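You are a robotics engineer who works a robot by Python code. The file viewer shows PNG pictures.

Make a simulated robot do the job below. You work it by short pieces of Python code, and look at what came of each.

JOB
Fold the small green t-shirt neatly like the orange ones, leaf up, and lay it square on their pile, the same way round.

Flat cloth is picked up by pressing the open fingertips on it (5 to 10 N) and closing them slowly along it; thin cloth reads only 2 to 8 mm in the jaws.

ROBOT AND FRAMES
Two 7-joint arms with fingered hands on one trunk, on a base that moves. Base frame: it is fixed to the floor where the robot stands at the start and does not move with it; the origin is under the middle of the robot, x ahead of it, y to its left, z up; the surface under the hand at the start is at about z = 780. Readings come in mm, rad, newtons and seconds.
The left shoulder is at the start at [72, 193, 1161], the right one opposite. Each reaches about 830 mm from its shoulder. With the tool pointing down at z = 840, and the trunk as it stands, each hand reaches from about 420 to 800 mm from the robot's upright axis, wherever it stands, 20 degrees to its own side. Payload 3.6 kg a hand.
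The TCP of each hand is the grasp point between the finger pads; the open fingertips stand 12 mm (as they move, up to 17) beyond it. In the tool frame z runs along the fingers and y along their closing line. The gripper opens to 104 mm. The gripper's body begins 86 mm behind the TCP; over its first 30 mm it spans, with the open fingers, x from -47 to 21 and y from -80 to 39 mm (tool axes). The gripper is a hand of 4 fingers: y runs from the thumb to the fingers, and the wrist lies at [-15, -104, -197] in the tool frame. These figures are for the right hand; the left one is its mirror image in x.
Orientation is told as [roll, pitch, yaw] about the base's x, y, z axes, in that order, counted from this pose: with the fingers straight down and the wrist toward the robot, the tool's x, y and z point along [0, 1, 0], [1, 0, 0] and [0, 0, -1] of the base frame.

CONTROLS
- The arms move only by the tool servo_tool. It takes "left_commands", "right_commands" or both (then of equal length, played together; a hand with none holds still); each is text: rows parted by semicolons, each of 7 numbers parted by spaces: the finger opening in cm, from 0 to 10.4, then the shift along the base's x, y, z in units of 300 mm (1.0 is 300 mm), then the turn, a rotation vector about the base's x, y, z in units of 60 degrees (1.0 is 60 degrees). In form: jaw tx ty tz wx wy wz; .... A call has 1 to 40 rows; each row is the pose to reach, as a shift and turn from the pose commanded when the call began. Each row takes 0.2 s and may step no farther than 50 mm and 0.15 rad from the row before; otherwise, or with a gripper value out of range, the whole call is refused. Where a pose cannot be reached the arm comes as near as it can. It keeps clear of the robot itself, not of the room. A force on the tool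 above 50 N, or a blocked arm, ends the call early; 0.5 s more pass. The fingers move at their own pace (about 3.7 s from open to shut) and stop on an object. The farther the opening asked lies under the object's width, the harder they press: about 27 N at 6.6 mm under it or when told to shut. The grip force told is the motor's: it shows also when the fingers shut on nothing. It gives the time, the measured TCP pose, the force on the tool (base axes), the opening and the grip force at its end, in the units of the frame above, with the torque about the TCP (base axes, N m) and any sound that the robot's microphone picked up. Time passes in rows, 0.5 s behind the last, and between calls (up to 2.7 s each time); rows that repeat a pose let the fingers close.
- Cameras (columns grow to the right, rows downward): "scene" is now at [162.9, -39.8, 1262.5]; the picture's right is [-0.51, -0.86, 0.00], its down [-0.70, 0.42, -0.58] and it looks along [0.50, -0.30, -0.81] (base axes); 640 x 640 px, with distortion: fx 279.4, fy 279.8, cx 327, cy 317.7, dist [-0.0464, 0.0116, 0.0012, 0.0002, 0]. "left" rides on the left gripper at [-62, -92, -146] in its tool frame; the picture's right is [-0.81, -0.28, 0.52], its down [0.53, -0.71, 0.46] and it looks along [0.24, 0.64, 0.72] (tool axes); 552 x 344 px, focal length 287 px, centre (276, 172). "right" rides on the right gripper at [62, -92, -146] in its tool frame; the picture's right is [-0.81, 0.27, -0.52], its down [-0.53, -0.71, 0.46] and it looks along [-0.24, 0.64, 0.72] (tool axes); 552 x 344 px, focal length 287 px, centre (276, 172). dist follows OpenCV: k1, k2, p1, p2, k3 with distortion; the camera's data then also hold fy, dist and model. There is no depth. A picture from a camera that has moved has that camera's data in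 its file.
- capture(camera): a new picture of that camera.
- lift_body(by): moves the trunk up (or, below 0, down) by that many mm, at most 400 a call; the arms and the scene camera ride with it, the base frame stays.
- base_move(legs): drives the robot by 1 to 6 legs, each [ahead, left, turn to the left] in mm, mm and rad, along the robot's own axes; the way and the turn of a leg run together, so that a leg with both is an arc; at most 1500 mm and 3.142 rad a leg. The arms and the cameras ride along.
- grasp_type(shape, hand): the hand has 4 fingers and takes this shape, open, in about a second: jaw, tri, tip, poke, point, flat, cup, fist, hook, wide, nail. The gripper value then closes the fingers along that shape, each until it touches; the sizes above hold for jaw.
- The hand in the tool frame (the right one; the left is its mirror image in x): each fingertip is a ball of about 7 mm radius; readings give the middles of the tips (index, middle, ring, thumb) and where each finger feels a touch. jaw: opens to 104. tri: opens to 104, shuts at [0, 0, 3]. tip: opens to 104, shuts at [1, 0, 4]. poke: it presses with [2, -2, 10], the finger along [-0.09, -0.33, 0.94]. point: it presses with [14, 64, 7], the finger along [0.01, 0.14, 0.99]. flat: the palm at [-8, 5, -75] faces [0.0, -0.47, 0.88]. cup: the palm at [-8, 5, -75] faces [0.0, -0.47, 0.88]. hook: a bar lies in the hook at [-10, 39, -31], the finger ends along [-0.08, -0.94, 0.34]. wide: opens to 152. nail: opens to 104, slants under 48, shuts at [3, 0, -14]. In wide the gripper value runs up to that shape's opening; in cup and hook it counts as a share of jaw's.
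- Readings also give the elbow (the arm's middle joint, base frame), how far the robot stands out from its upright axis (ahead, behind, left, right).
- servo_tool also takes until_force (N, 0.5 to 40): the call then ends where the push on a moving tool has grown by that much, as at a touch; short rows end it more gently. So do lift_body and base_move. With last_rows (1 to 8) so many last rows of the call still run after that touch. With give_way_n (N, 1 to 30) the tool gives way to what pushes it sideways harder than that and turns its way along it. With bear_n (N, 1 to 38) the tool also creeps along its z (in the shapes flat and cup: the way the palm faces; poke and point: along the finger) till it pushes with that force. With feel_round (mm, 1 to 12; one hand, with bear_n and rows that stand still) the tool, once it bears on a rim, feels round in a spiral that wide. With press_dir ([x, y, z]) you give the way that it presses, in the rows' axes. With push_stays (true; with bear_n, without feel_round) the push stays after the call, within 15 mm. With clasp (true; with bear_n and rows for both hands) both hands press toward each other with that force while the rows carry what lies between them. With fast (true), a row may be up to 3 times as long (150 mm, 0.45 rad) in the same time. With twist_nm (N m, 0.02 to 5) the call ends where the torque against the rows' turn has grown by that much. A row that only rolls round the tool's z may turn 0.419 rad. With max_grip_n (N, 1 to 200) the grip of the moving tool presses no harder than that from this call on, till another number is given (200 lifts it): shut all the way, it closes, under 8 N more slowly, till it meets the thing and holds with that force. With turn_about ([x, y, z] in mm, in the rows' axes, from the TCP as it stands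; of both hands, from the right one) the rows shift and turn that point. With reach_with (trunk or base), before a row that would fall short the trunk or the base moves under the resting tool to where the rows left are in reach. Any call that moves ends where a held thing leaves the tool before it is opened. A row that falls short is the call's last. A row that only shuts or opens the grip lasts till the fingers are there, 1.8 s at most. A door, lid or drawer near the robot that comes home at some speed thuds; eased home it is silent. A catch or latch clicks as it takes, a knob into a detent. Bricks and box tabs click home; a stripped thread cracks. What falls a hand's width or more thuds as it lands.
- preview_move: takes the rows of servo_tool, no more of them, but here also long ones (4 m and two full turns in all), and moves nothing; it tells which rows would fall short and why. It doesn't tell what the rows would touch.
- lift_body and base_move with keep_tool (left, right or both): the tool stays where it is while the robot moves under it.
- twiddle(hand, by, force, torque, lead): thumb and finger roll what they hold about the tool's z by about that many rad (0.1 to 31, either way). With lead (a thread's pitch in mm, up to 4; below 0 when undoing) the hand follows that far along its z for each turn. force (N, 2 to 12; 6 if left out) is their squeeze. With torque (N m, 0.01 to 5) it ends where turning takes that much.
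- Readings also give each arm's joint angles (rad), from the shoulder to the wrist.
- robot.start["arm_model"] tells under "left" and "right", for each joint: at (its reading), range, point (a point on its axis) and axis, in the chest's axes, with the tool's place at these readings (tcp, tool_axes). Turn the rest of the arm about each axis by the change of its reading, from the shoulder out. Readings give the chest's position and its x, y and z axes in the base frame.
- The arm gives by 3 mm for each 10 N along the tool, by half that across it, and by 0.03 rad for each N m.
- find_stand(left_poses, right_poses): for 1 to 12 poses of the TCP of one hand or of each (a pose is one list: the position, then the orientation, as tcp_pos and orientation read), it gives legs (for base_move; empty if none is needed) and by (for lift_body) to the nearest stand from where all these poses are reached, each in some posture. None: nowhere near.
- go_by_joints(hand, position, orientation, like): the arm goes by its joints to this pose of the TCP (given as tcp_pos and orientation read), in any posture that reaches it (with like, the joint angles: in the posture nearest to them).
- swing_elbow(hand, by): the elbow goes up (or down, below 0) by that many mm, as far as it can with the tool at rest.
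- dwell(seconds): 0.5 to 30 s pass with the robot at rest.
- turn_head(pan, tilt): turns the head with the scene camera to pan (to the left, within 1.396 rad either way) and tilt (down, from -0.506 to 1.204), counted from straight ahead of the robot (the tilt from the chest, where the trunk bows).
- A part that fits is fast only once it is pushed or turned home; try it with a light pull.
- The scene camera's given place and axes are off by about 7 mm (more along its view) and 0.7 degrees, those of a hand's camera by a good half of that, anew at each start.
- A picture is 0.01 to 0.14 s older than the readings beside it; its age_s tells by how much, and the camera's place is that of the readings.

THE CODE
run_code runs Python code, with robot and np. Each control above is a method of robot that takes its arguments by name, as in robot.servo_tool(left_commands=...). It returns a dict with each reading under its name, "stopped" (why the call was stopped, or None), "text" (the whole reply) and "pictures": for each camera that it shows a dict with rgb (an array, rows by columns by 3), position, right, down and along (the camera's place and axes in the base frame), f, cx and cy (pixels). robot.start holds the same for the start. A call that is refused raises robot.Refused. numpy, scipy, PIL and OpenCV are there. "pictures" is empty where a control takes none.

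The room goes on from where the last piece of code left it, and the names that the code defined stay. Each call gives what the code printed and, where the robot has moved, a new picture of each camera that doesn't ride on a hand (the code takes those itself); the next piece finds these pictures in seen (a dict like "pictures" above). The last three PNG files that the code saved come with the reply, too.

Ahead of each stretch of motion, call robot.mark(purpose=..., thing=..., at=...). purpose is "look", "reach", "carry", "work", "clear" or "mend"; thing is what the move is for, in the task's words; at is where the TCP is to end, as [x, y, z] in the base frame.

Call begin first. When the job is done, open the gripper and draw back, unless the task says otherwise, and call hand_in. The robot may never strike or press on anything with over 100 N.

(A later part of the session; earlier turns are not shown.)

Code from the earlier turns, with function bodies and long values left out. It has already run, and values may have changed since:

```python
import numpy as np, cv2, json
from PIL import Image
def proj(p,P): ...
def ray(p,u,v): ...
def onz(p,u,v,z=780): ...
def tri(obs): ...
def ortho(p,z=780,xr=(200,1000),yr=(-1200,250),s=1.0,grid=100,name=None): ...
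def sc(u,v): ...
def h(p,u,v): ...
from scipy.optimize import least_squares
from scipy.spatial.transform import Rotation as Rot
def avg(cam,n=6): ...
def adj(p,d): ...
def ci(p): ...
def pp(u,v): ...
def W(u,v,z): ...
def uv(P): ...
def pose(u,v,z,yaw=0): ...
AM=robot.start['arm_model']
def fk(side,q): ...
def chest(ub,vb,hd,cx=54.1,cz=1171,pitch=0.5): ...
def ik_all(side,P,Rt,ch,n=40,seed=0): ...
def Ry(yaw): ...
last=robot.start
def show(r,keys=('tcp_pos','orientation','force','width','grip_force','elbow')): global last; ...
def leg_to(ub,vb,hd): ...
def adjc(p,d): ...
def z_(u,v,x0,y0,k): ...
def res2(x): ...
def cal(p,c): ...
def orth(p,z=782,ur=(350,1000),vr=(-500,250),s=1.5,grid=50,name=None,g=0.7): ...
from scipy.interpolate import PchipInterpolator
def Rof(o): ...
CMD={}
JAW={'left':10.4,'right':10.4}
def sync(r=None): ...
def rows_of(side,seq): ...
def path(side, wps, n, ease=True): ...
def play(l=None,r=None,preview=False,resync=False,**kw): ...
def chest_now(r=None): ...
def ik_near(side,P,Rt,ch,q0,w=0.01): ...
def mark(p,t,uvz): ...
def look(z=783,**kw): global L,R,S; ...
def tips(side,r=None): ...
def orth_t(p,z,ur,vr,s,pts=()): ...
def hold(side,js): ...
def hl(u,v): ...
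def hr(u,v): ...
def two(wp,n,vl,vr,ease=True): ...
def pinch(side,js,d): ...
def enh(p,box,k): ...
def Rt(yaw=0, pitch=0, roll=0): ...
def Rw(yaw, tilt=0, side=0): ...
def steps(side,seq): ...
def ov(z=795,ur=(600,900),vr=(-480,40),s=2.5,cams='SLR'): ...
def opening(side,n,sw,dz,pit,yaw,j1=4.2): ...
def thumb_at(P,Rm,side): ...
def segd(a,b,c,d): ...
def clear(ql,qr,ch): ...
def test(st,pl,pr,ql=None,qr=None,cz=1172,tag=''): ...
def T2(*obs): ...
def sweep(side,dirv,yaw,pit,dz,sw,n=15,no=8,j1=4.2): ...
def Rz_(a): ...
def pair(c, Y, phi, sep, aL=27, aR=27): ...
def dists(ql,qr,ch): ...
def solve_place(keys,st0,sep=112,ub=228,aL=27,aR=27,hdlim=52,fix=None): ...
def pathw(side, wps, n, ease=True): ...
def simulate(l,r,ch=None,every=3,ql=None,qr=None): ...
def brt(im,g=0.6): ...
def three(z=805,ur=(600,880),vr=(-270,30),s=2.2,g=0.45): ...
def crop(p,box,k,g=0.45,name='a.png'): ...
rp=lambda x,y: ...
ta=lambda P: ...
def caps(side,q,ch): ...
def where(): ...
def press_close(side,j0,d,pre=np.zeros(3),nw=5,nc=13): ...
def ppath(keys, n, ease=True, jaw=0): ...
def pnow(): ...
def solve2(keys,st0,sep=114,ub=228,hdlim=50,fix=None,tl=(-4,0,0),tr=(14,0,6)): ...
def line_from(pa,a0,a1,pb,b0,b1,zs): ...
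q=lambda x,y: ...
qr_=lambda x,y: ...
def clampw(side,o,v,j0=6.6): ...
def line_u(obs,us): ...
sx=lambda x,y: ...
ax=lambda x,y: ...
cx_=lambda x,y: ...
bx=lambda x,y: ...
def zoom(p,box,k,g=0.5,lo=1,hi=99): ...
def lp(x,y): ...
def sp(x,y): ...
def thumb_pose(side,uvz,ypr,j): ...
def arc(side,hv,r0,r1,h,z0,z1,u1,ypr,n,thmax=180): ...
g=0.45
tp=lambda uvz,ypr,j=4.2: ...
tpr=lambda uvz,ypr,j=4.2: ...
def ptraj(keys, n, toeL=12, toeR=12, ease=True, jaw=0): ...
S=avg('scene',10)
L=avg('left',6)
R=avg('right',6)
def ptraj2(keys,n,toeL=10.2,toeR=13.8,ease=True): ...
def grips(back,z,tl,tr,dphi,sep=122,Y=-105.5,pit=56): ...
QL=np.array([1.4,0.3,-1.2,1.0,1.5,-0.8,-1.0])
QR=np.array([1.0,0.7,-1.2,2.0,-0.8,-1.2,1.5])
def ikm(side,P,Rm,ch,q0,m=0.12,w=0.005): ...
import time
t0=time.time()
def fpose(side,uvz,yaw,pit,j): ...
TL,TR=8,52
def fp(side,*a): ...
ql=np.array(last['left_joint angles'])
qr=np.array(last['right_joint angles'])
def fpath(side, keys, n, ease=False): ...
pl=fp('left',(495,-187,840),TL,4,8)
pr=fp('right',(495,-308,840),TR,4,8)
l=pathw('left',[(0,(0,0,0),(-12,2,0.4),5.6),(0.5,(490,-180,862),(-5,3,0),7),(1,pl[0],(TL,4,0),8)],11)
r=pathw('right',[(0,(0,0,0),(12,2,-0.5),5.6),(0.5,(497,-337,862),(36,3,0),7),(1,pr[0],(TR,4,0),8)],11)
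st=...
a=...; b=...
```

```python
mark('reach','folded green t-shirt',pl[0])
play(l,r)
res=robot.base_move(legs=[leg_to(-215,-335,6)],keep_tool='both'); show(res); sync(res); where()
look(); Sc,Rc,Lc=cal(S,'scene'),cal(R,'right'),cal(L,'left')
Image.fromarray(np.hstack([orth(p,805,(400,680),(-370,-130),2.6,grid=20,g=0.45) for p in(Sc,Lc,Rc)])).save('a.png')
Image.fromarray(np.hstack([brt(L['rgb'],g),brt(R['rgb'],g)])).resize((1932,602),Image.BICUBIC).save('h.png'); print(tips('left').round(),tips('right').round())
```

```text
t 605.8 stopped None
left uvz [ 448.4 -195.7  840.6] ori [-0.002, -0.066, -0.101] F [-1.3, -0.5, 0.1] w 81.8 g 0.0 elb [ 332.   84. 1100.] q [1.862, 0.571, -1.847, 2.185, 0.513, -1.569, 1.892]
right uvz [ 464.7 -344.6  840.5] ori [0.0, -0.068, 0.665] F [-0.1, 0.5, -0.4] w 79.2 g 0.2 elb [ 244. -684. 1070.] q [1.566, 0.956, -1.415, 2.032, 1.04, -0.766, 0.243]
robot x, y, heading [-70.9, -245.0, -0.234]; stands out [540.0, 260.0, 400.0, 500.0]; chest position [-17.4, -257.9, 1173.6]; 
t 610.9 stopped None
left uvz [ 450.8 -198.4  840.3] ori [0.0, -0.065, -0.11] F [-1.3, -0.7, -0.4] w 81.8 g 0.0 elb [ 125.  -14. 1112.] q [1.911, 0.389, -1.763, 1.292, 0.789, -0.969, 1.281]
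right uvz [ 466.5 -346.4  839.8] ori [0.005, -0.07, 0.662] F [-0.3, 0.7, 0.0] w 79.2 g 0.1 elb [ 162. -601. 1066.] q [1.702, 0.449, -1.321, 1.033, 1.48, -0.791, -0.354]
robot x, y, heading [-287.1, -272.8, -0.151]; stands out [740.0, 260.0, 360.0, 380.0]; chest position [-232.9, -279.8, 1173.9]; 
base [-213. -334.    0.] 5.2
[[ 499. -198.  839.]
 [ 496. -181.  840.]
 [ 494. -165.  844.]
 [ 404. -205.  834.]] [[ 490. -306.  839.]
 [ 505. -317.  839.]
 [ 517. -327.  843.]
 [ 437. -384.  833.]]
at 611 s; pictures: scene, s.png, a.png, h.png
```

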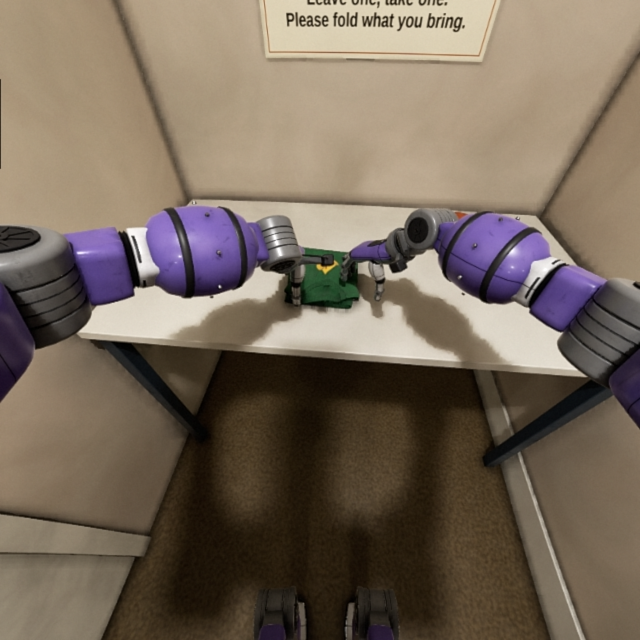

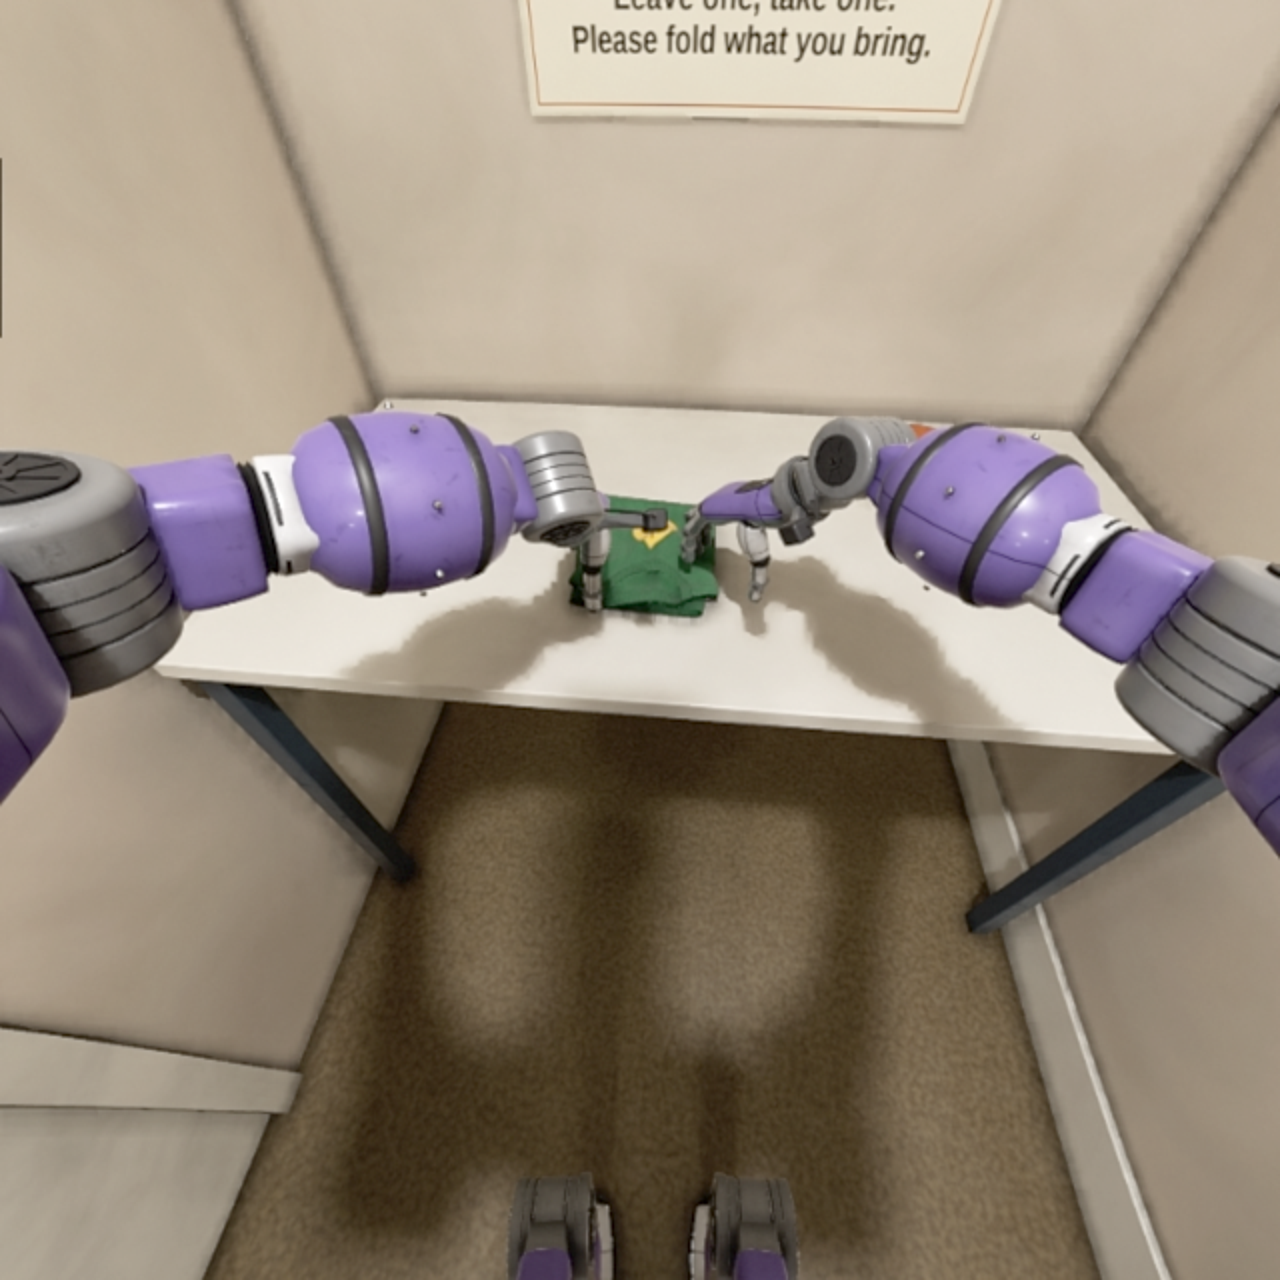

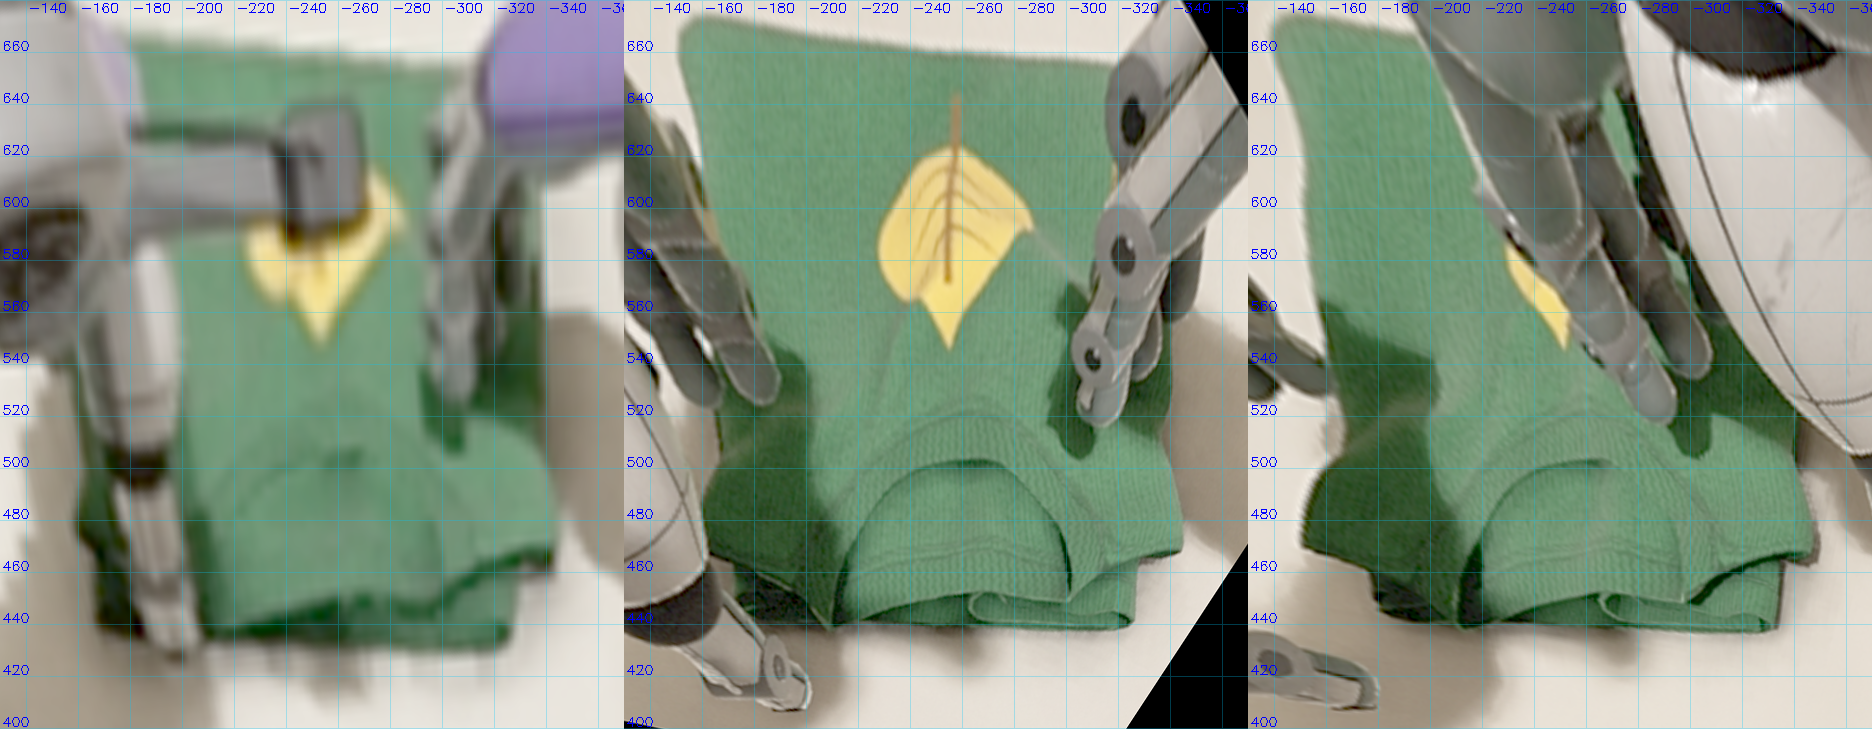

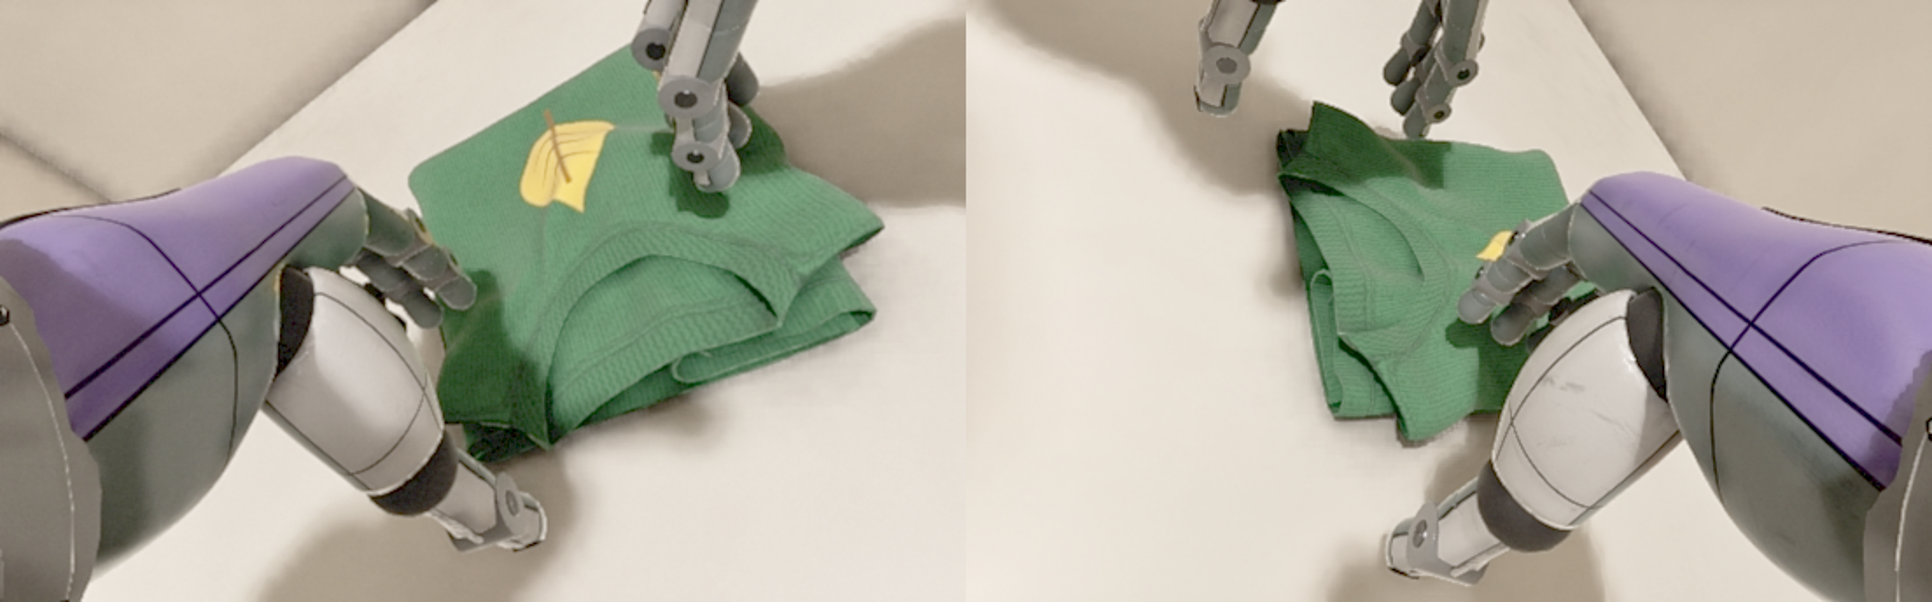

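```python
mark('work','folded green t-shirt',fp('left',(362,-187,800),TL,2,8)[0])
l=fpath('left',[(0,497,-189,840,7.6,4,8),(1,495,-187,806,TL,2,8)],4); r=fpath('right',[(0,497,-311,840,TR,4,8),(1,493,-308,806,TR,2,8)],4)
play(l,r)
l=fpath('left',[(0,495,-187,803,TL,2,8),(0.17,495,-187,803,TL,2,8),(1,362,-187,803,TL,2,8)],20); r=fpath('right',[(0,493,-308,803,TR,2,8),(0.17,493,-308,803,TR,2,8),(1,362,-308,803,TR,2,8)],20)
play(l,r,bear_n=3.5,press_dir=[0,0,-1])
for s in('left','right'): CMD[s]=(np.array(last[s+'_tcp_pos']),CMD[s][1])
look(); Sc,Rc,Lc=cal(S,'scene'),cal(R,'right'),cal(L,'left')
Image.fromarray(np.hstack([orth(p,800,(270,550),(-370,-130),2.6,grid=20,g=0.45) for p in(Sc,Lc,Rc)])).save('a.png')
Image.fromarray(np.hstack([brt(L['rgb'],g),brt(R['rgb'],g)])).resize((1932,602),Image.BICUBIC).save('h.png'); print(tips('left').round(),tips('right').round())
```

```text
t 612.1 stopped None
left uvz [ 448.4 -196.1  808. ] ori [0.0, -0.037, -0.103] F [-1.4, -0.5, 0.1] w 81.8 g 0.0 elb [ 125.  -23. 1095.] q [1.852, 0.365, -1.763, 1.22, 0.782, -0.93, 1.267]
right uvz [ 461.3 -343.6  808.1] ori [0.003, -0.037, 0.66] F [0.0, 0.4, -0.1] w 79.2 g 0.0 elb [ 161. -589. 1054.] q [1.662, 0.407, -1.328, 0.974, 1.463, -0.773, -0.375]
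robot x, y, heading [-287.1, -272.8, -0.151]; stands out [740.0, 260.0, 350.0, 360.0]; chest position [-232.9, -279.8, 1173.9]; 
t 616.6 stopped None
left uvz [ 315.9 -195.9  797.5] ori [0.002, -0.045, -0.101] F [0.0, -1.5, 4.4] w 81.2 g 0.0 elb [  78.   49. 1077.] q [1.758, 0.63, -1.758, 1.857, 0.492, -1.22, 1.578]
right uvz [ 331.  -343.3  796.7] ori [-0.002, -0.042, 0.665] F [1.2, 0.3, 3.8] w 79.5 g 0.1 elb [ 113. -678. 1035.] q [1.513, 0.709, -1.374, 1.698, 0.993, -0.778, 0.227]
robot x, y, heading [-287.2, -272.8, -0.151]; stands out [610.0, 260.0, 420.0, 440.0]; chest position [-233.4, -279.8, 1173.9]; 
[[ 364. -195.  796.]
 [ 361. -178.  796.]
 [ 359. -162.  800.]
 [ 269. -203.  792.]] [[ 356. -302.  794.]
 [ 368. -313.  795.]
 [ 381. -324.  799.]
 [ 301. -381.  792.]]
at 617 s; pictures: scene, s.png, a.png, h.png
```

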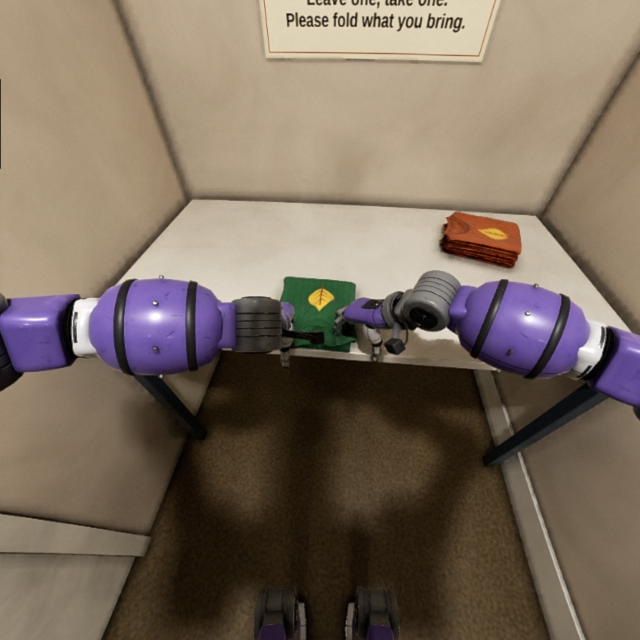

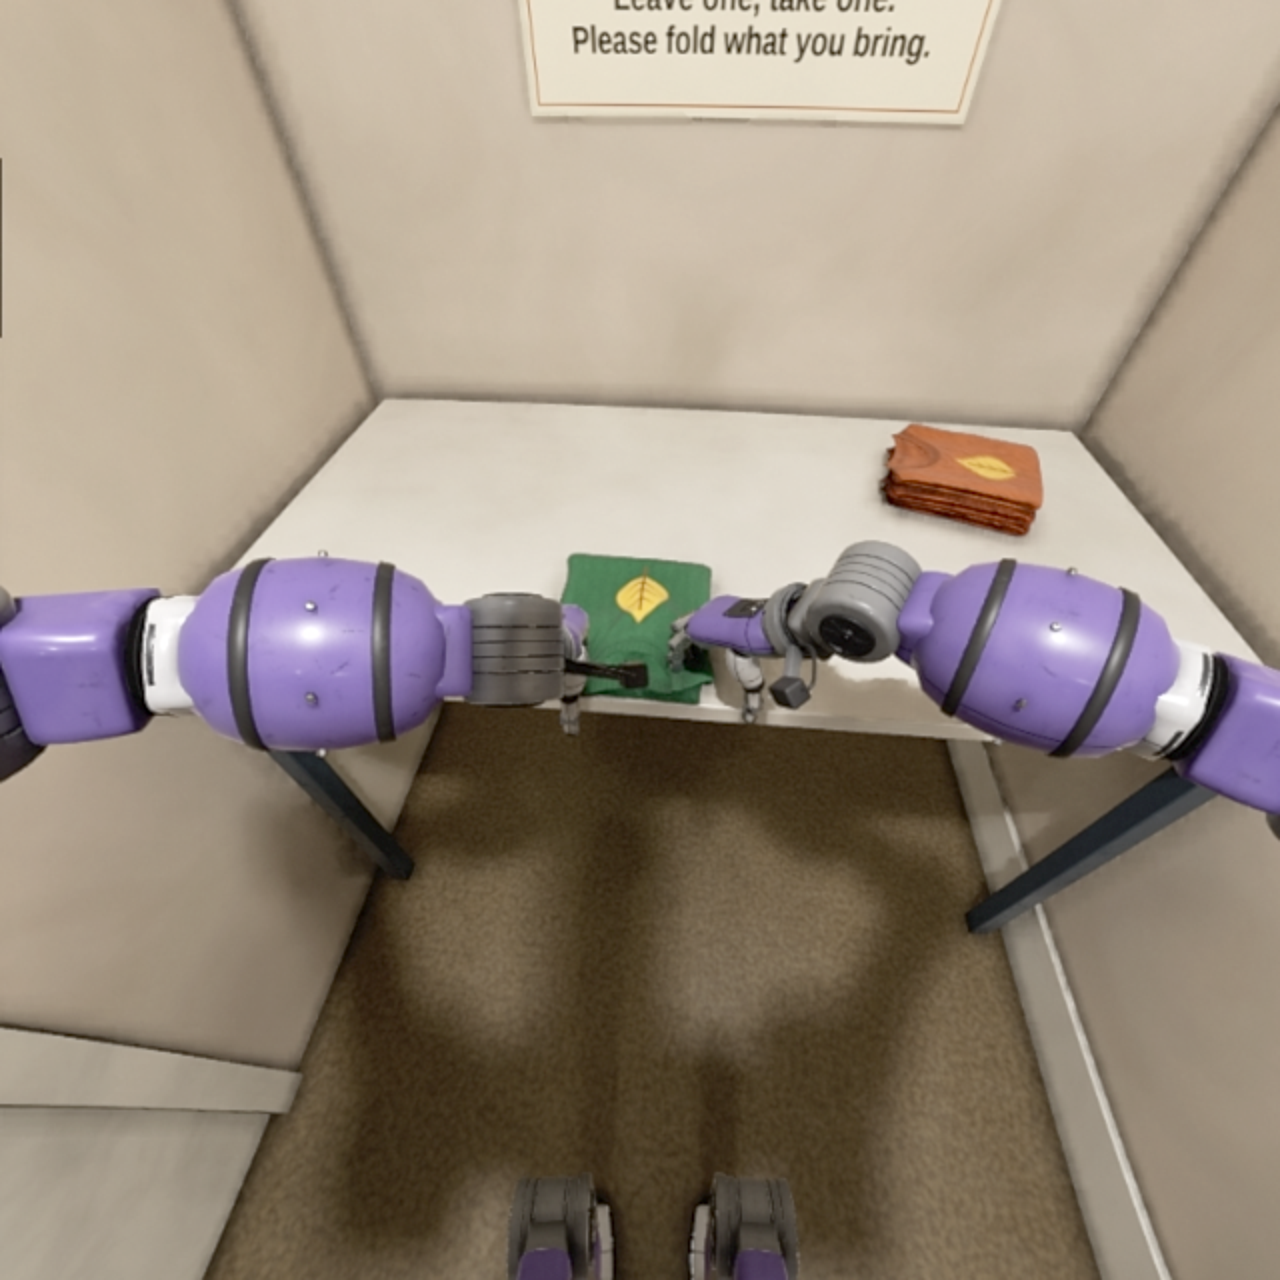

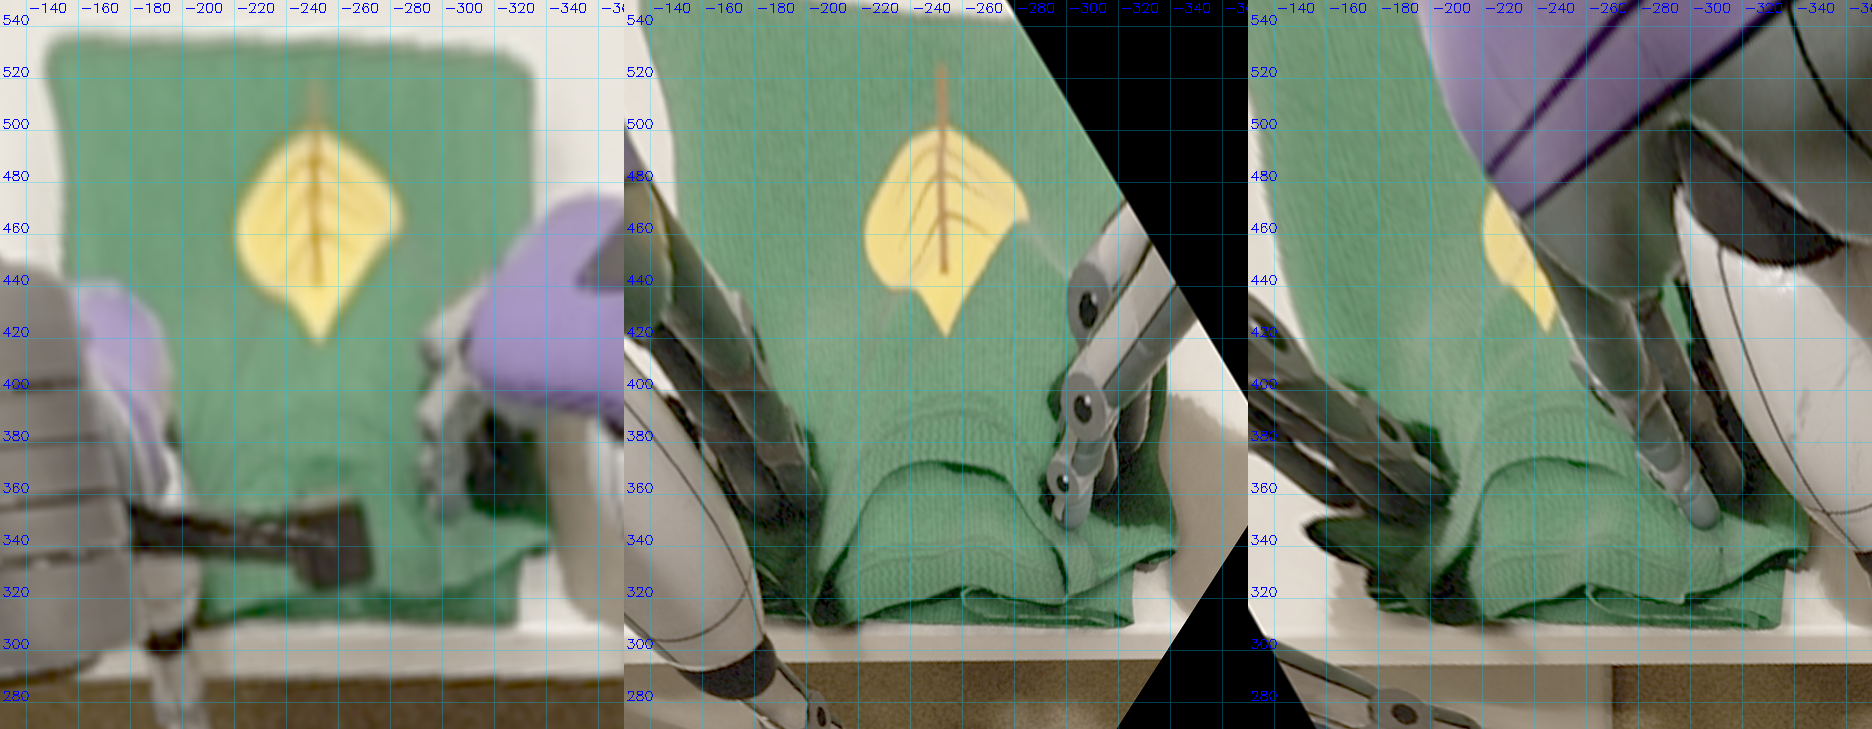

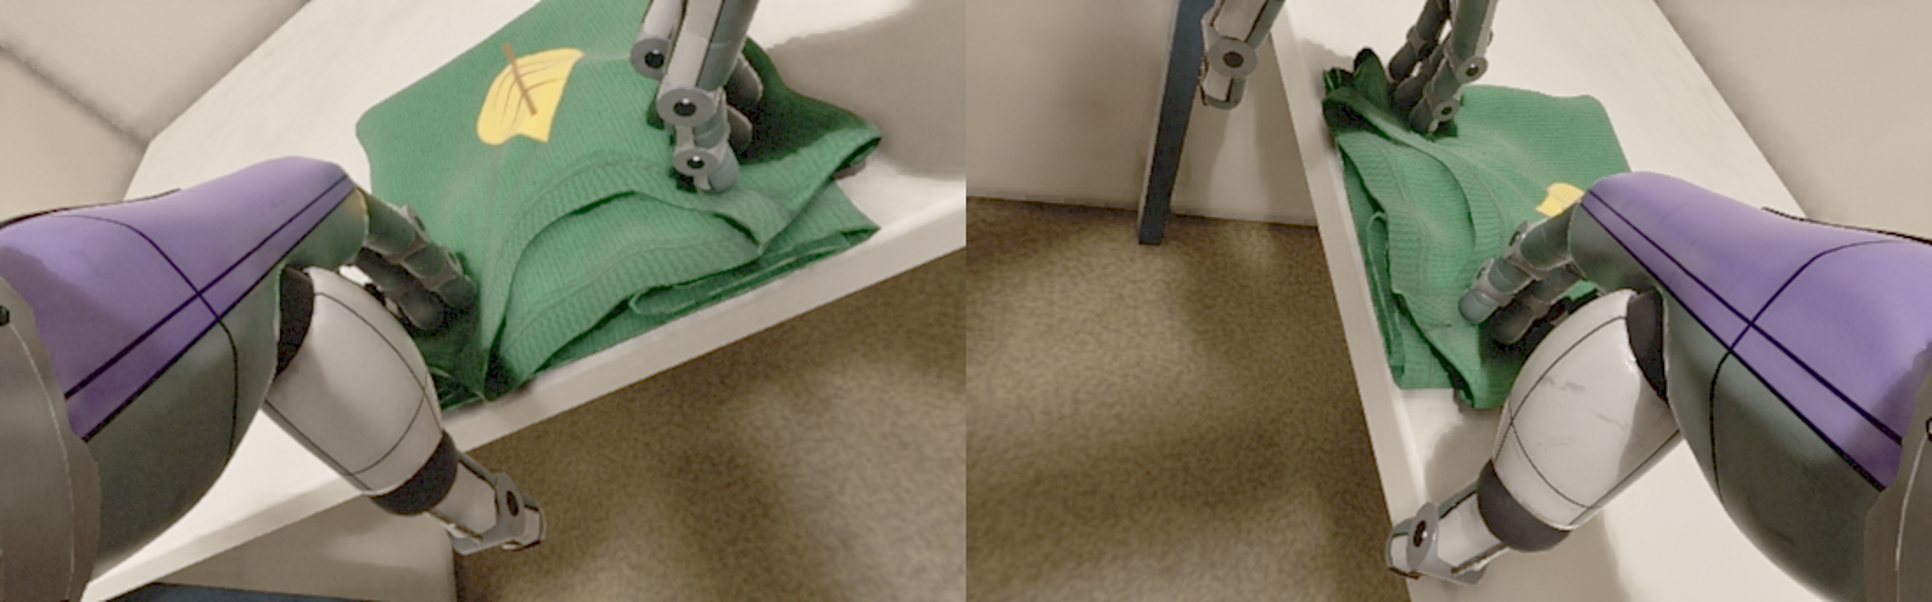

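```python
def ftip(side):
    p,Rm=CMD[side]; m=-2.5 if side=='right' else 2.5; return uv(p+Rm@np.array([m,7.5+5*JAW[side],3.7]))
fl,fr=ftip('left'),ftip('right'); print(fl,fr)
def keys(f,yaw): return [(0,f[0],f[1],f[2],yaw,2,8),(0.25,353,f[1],f[2],yaw,14,8),(0.5,344,f[1],f[2],yaw,29,8),(0.78,333,f[1],f[2],yaw,45,7.8),(1,326,f[1],f[2],yaw,56,7.4)]
l=fpath('left',keys(fl,TL),16); r=fpath('right',keys(fr,TR),16)
print(steps('left',l),steps('right',r)); simulate(l,r,every=5)
print([tuple(uv(p+Rm@np.array([0,-7.7-5*j,3])).round()) for p,Rm,j in r[::3]])
mark('reach','folded green t-shirt',uv(l[-1][0]))
play(l,r,bear_n=3,press_dir=[0,0,-1])
for s in('left','right'): CMD[s]=(np.array(last[s+'_tcp_pos']),CMD[s][1])
look(); Image.fromarray(np.hstack([brt(L['rgb'],g),brt(R['rgb'],g)])).resize((1932,602),Image.BICUBIC).save('h.png'); print(tips('left').round(),tips('right').round())
```

```text
[ 362.669 -186.777  795.46 ] [ 362.289 -307.285  794.66 ]
(np.float64(3.391866726839793), 0.0678203447828366) (np.float64(3.5620713349316713), 0.06782034478283663)
0 0.0 [ 1.7  0.6 -1.8  1.9  0.4 -1.2  1.6] 0.0 [ 1.5  0.7 -1.4  1.7  1.  -0.7  0.2] arm-arm 81 cam/cam vl 106 vr -739 umax 383 zmin 893
5 0.0 [ 1.6  0.6 -1.8  2.  -0.1 -1.3  1.8] 0.0 [ 1.2  0.8 -1.3  1.8  0.7 -0.4  0.3] arm-arm 91 fing/fing vl 107 vr -765 umax 372 zmin 850
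10 0.0 [ 1.5  0.6 -2.   1.9 -0.5 -1.5  2. ] 0.0 [ 0.9  0.8 -1.1  1.7  0.5  0.1  0.3] arm-arm 89 fing/fing vl 92 vr -761 umax 362 zmin 791
15 0.0 [ 1.4  0.5 -2.   1.6 -0.9 -1.6  2.2] 0.0 [ 0.8  0.7 -1.   1.4  0.5  0.5  0.2] arm-arm 85 fing/fing vl 66 vr -736 umax 355 zmin 729
[(np.float64(300.0), np.float64(-381.0), np.float64(788.0)), (np.float64(294.0), np.float64(-379.0), np.float64(772.0)), (np.float64(291.0), np.float64(-374.0), np.float64(755.0)), (np.float64(290.0), np.float64(-366.0), np.float64(739.0)), (np.float64(290.0), np.float64(-356.0), np.float64(728.0)), (np.float64(293.0), np.float64(-346.0), np.float64(721.0))]
t 620.3 stopped None
left uvz [ 297.9 -193.6  763.8] ori [-0.007, -0.979, -0.099] F [-0.8, -0.9, 0.4] w 74.2 g 0.1 elb [ 26.  17. 962.] q [1.311, 0.524, -1.951, 1.646, -0.904, -1.602, 2.147]
right uvz [ 305.6 -328.3  763.5] ori [-0.002, -0.977, 0.667] F [-0.2, 1.9, 1.2] w 72.8 g 0.1 elb [ -12. -682.  922.] q [0.813, 0.668, -0.993, 1.47, 0.438, 0.473, 0.227]
robot x, y, heading [-287.2, -272.8, -0.151]; stands out [560.0, 260.0, 400.0, 440.0]; chest position [-233.1, -279.9, 1173.9]; 
[[ 326. -196.  798.]
 [ 324. -179.  798.]
 [ 318. -162.  802.]
 [ 275. -197.  724.]] [[ 318. -303.  798.]
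 [ 332. -313.  798.]
 [ 343. -326.  800.]
 [ 293. -346.  725.]]
at 620 s; pictures: scene, s.png, h.png
```

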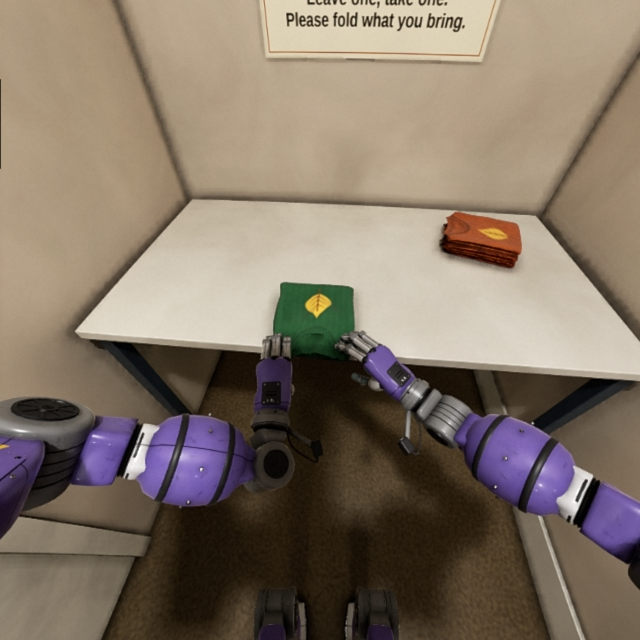

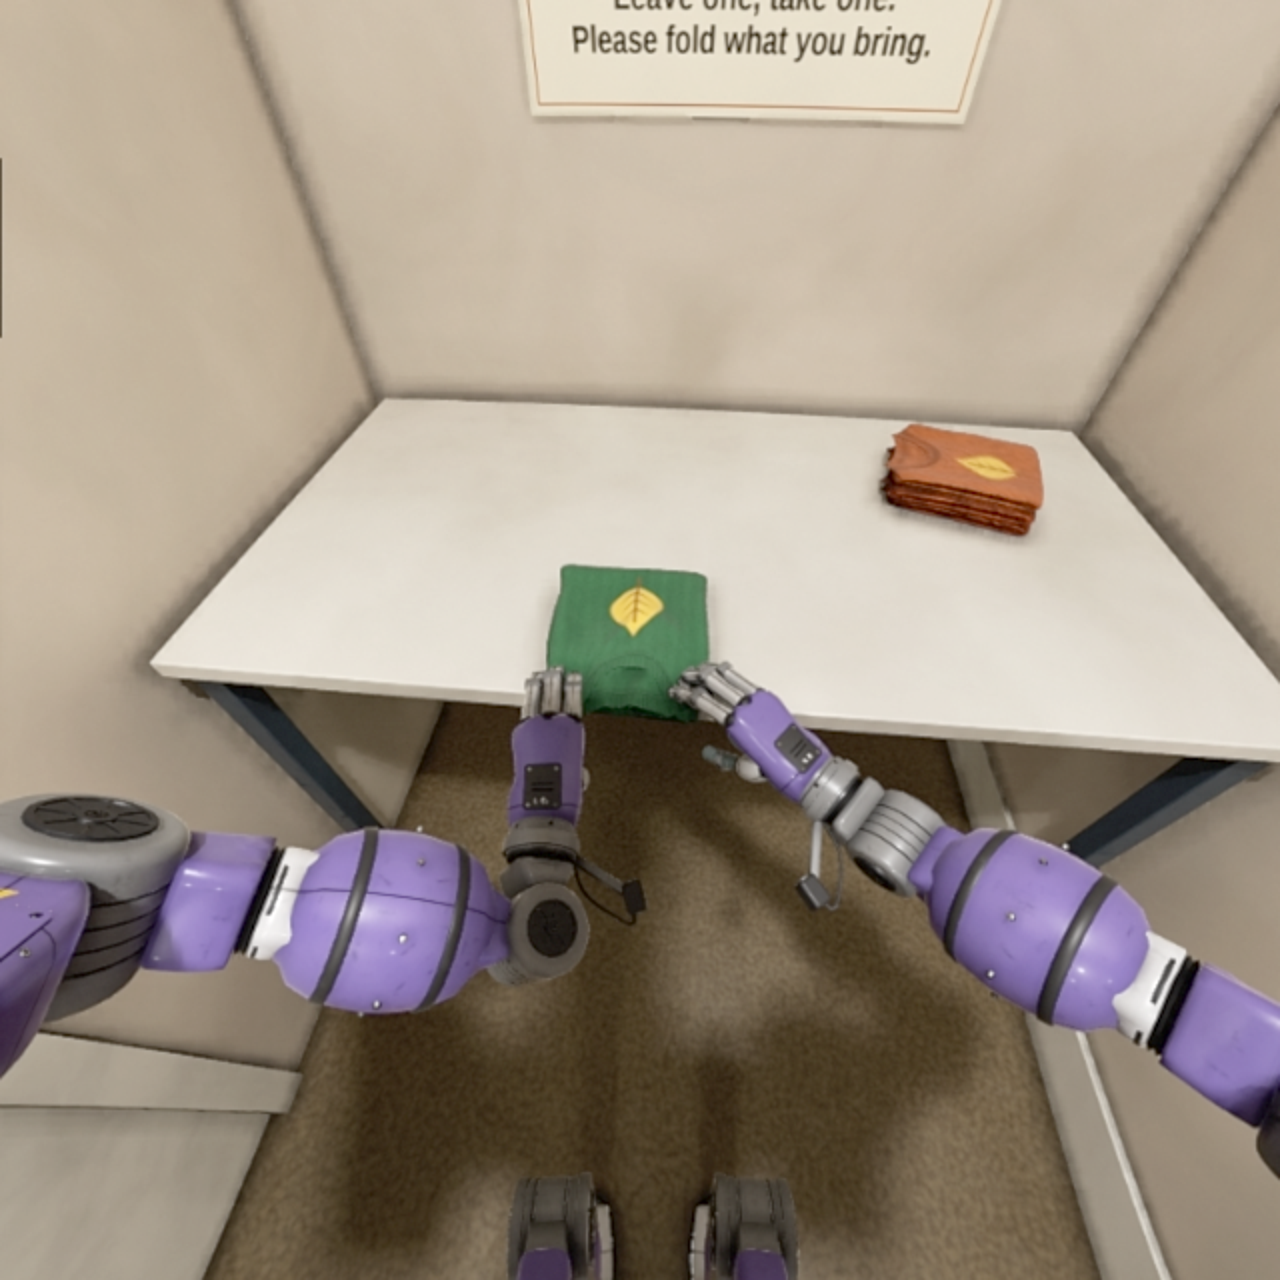

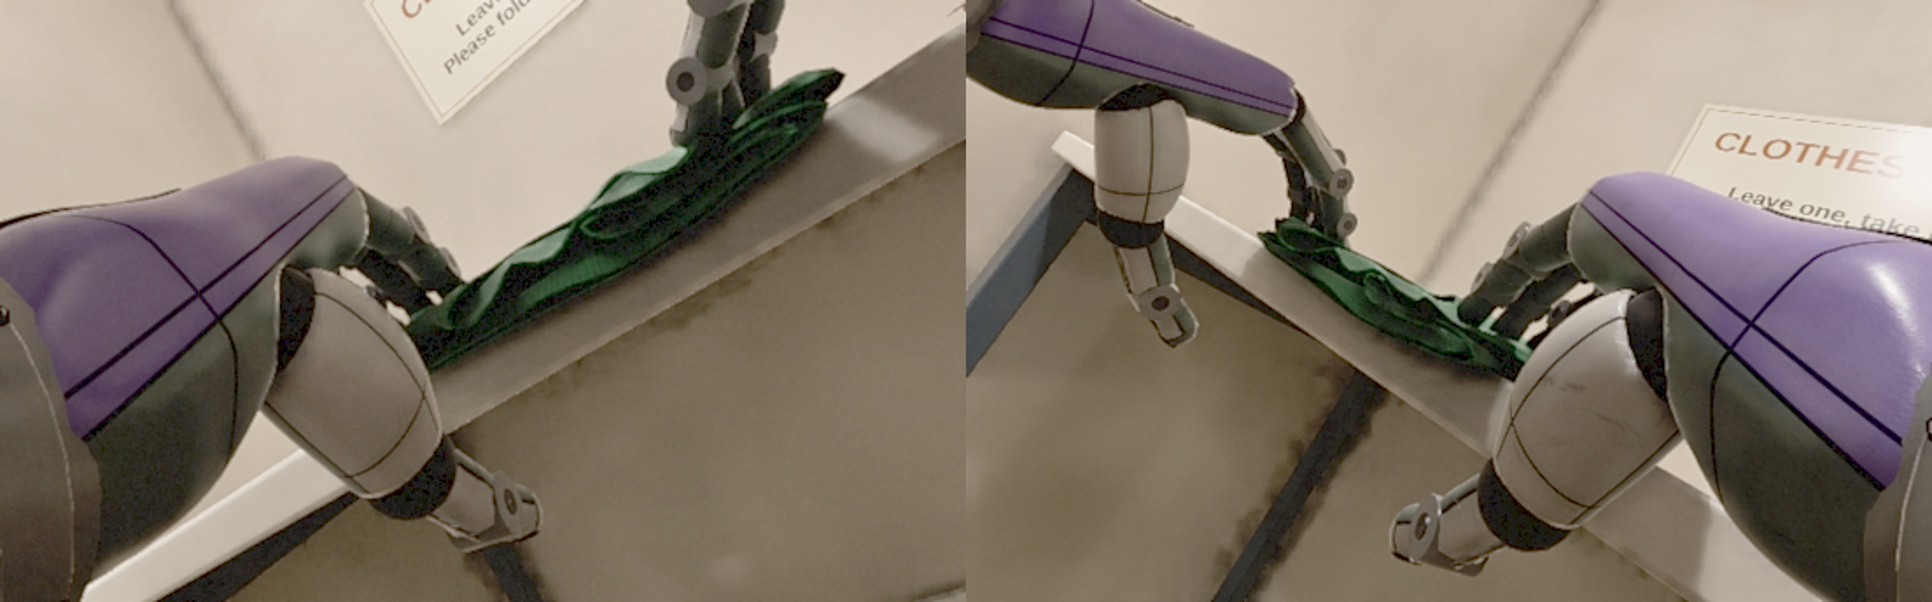

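```python
S=avg('scene',10); L=avg('left',6); R=avg('right',6); Sc,Rc,Lc=cal(S,'scene'),cal(R,'right'),cal(L,'left')
orth(Sc,788,(240,540),(-390,-110),3.5,grid=20,g=0.45,name='o.png')
Image.fromarray(np.vstack([zoom(L,(220,20,500,230),5),zoom(R,(140,110,340,230),7)])).save('c.png')
```

```text
at 620 s; pictures: o.png, c.png
```

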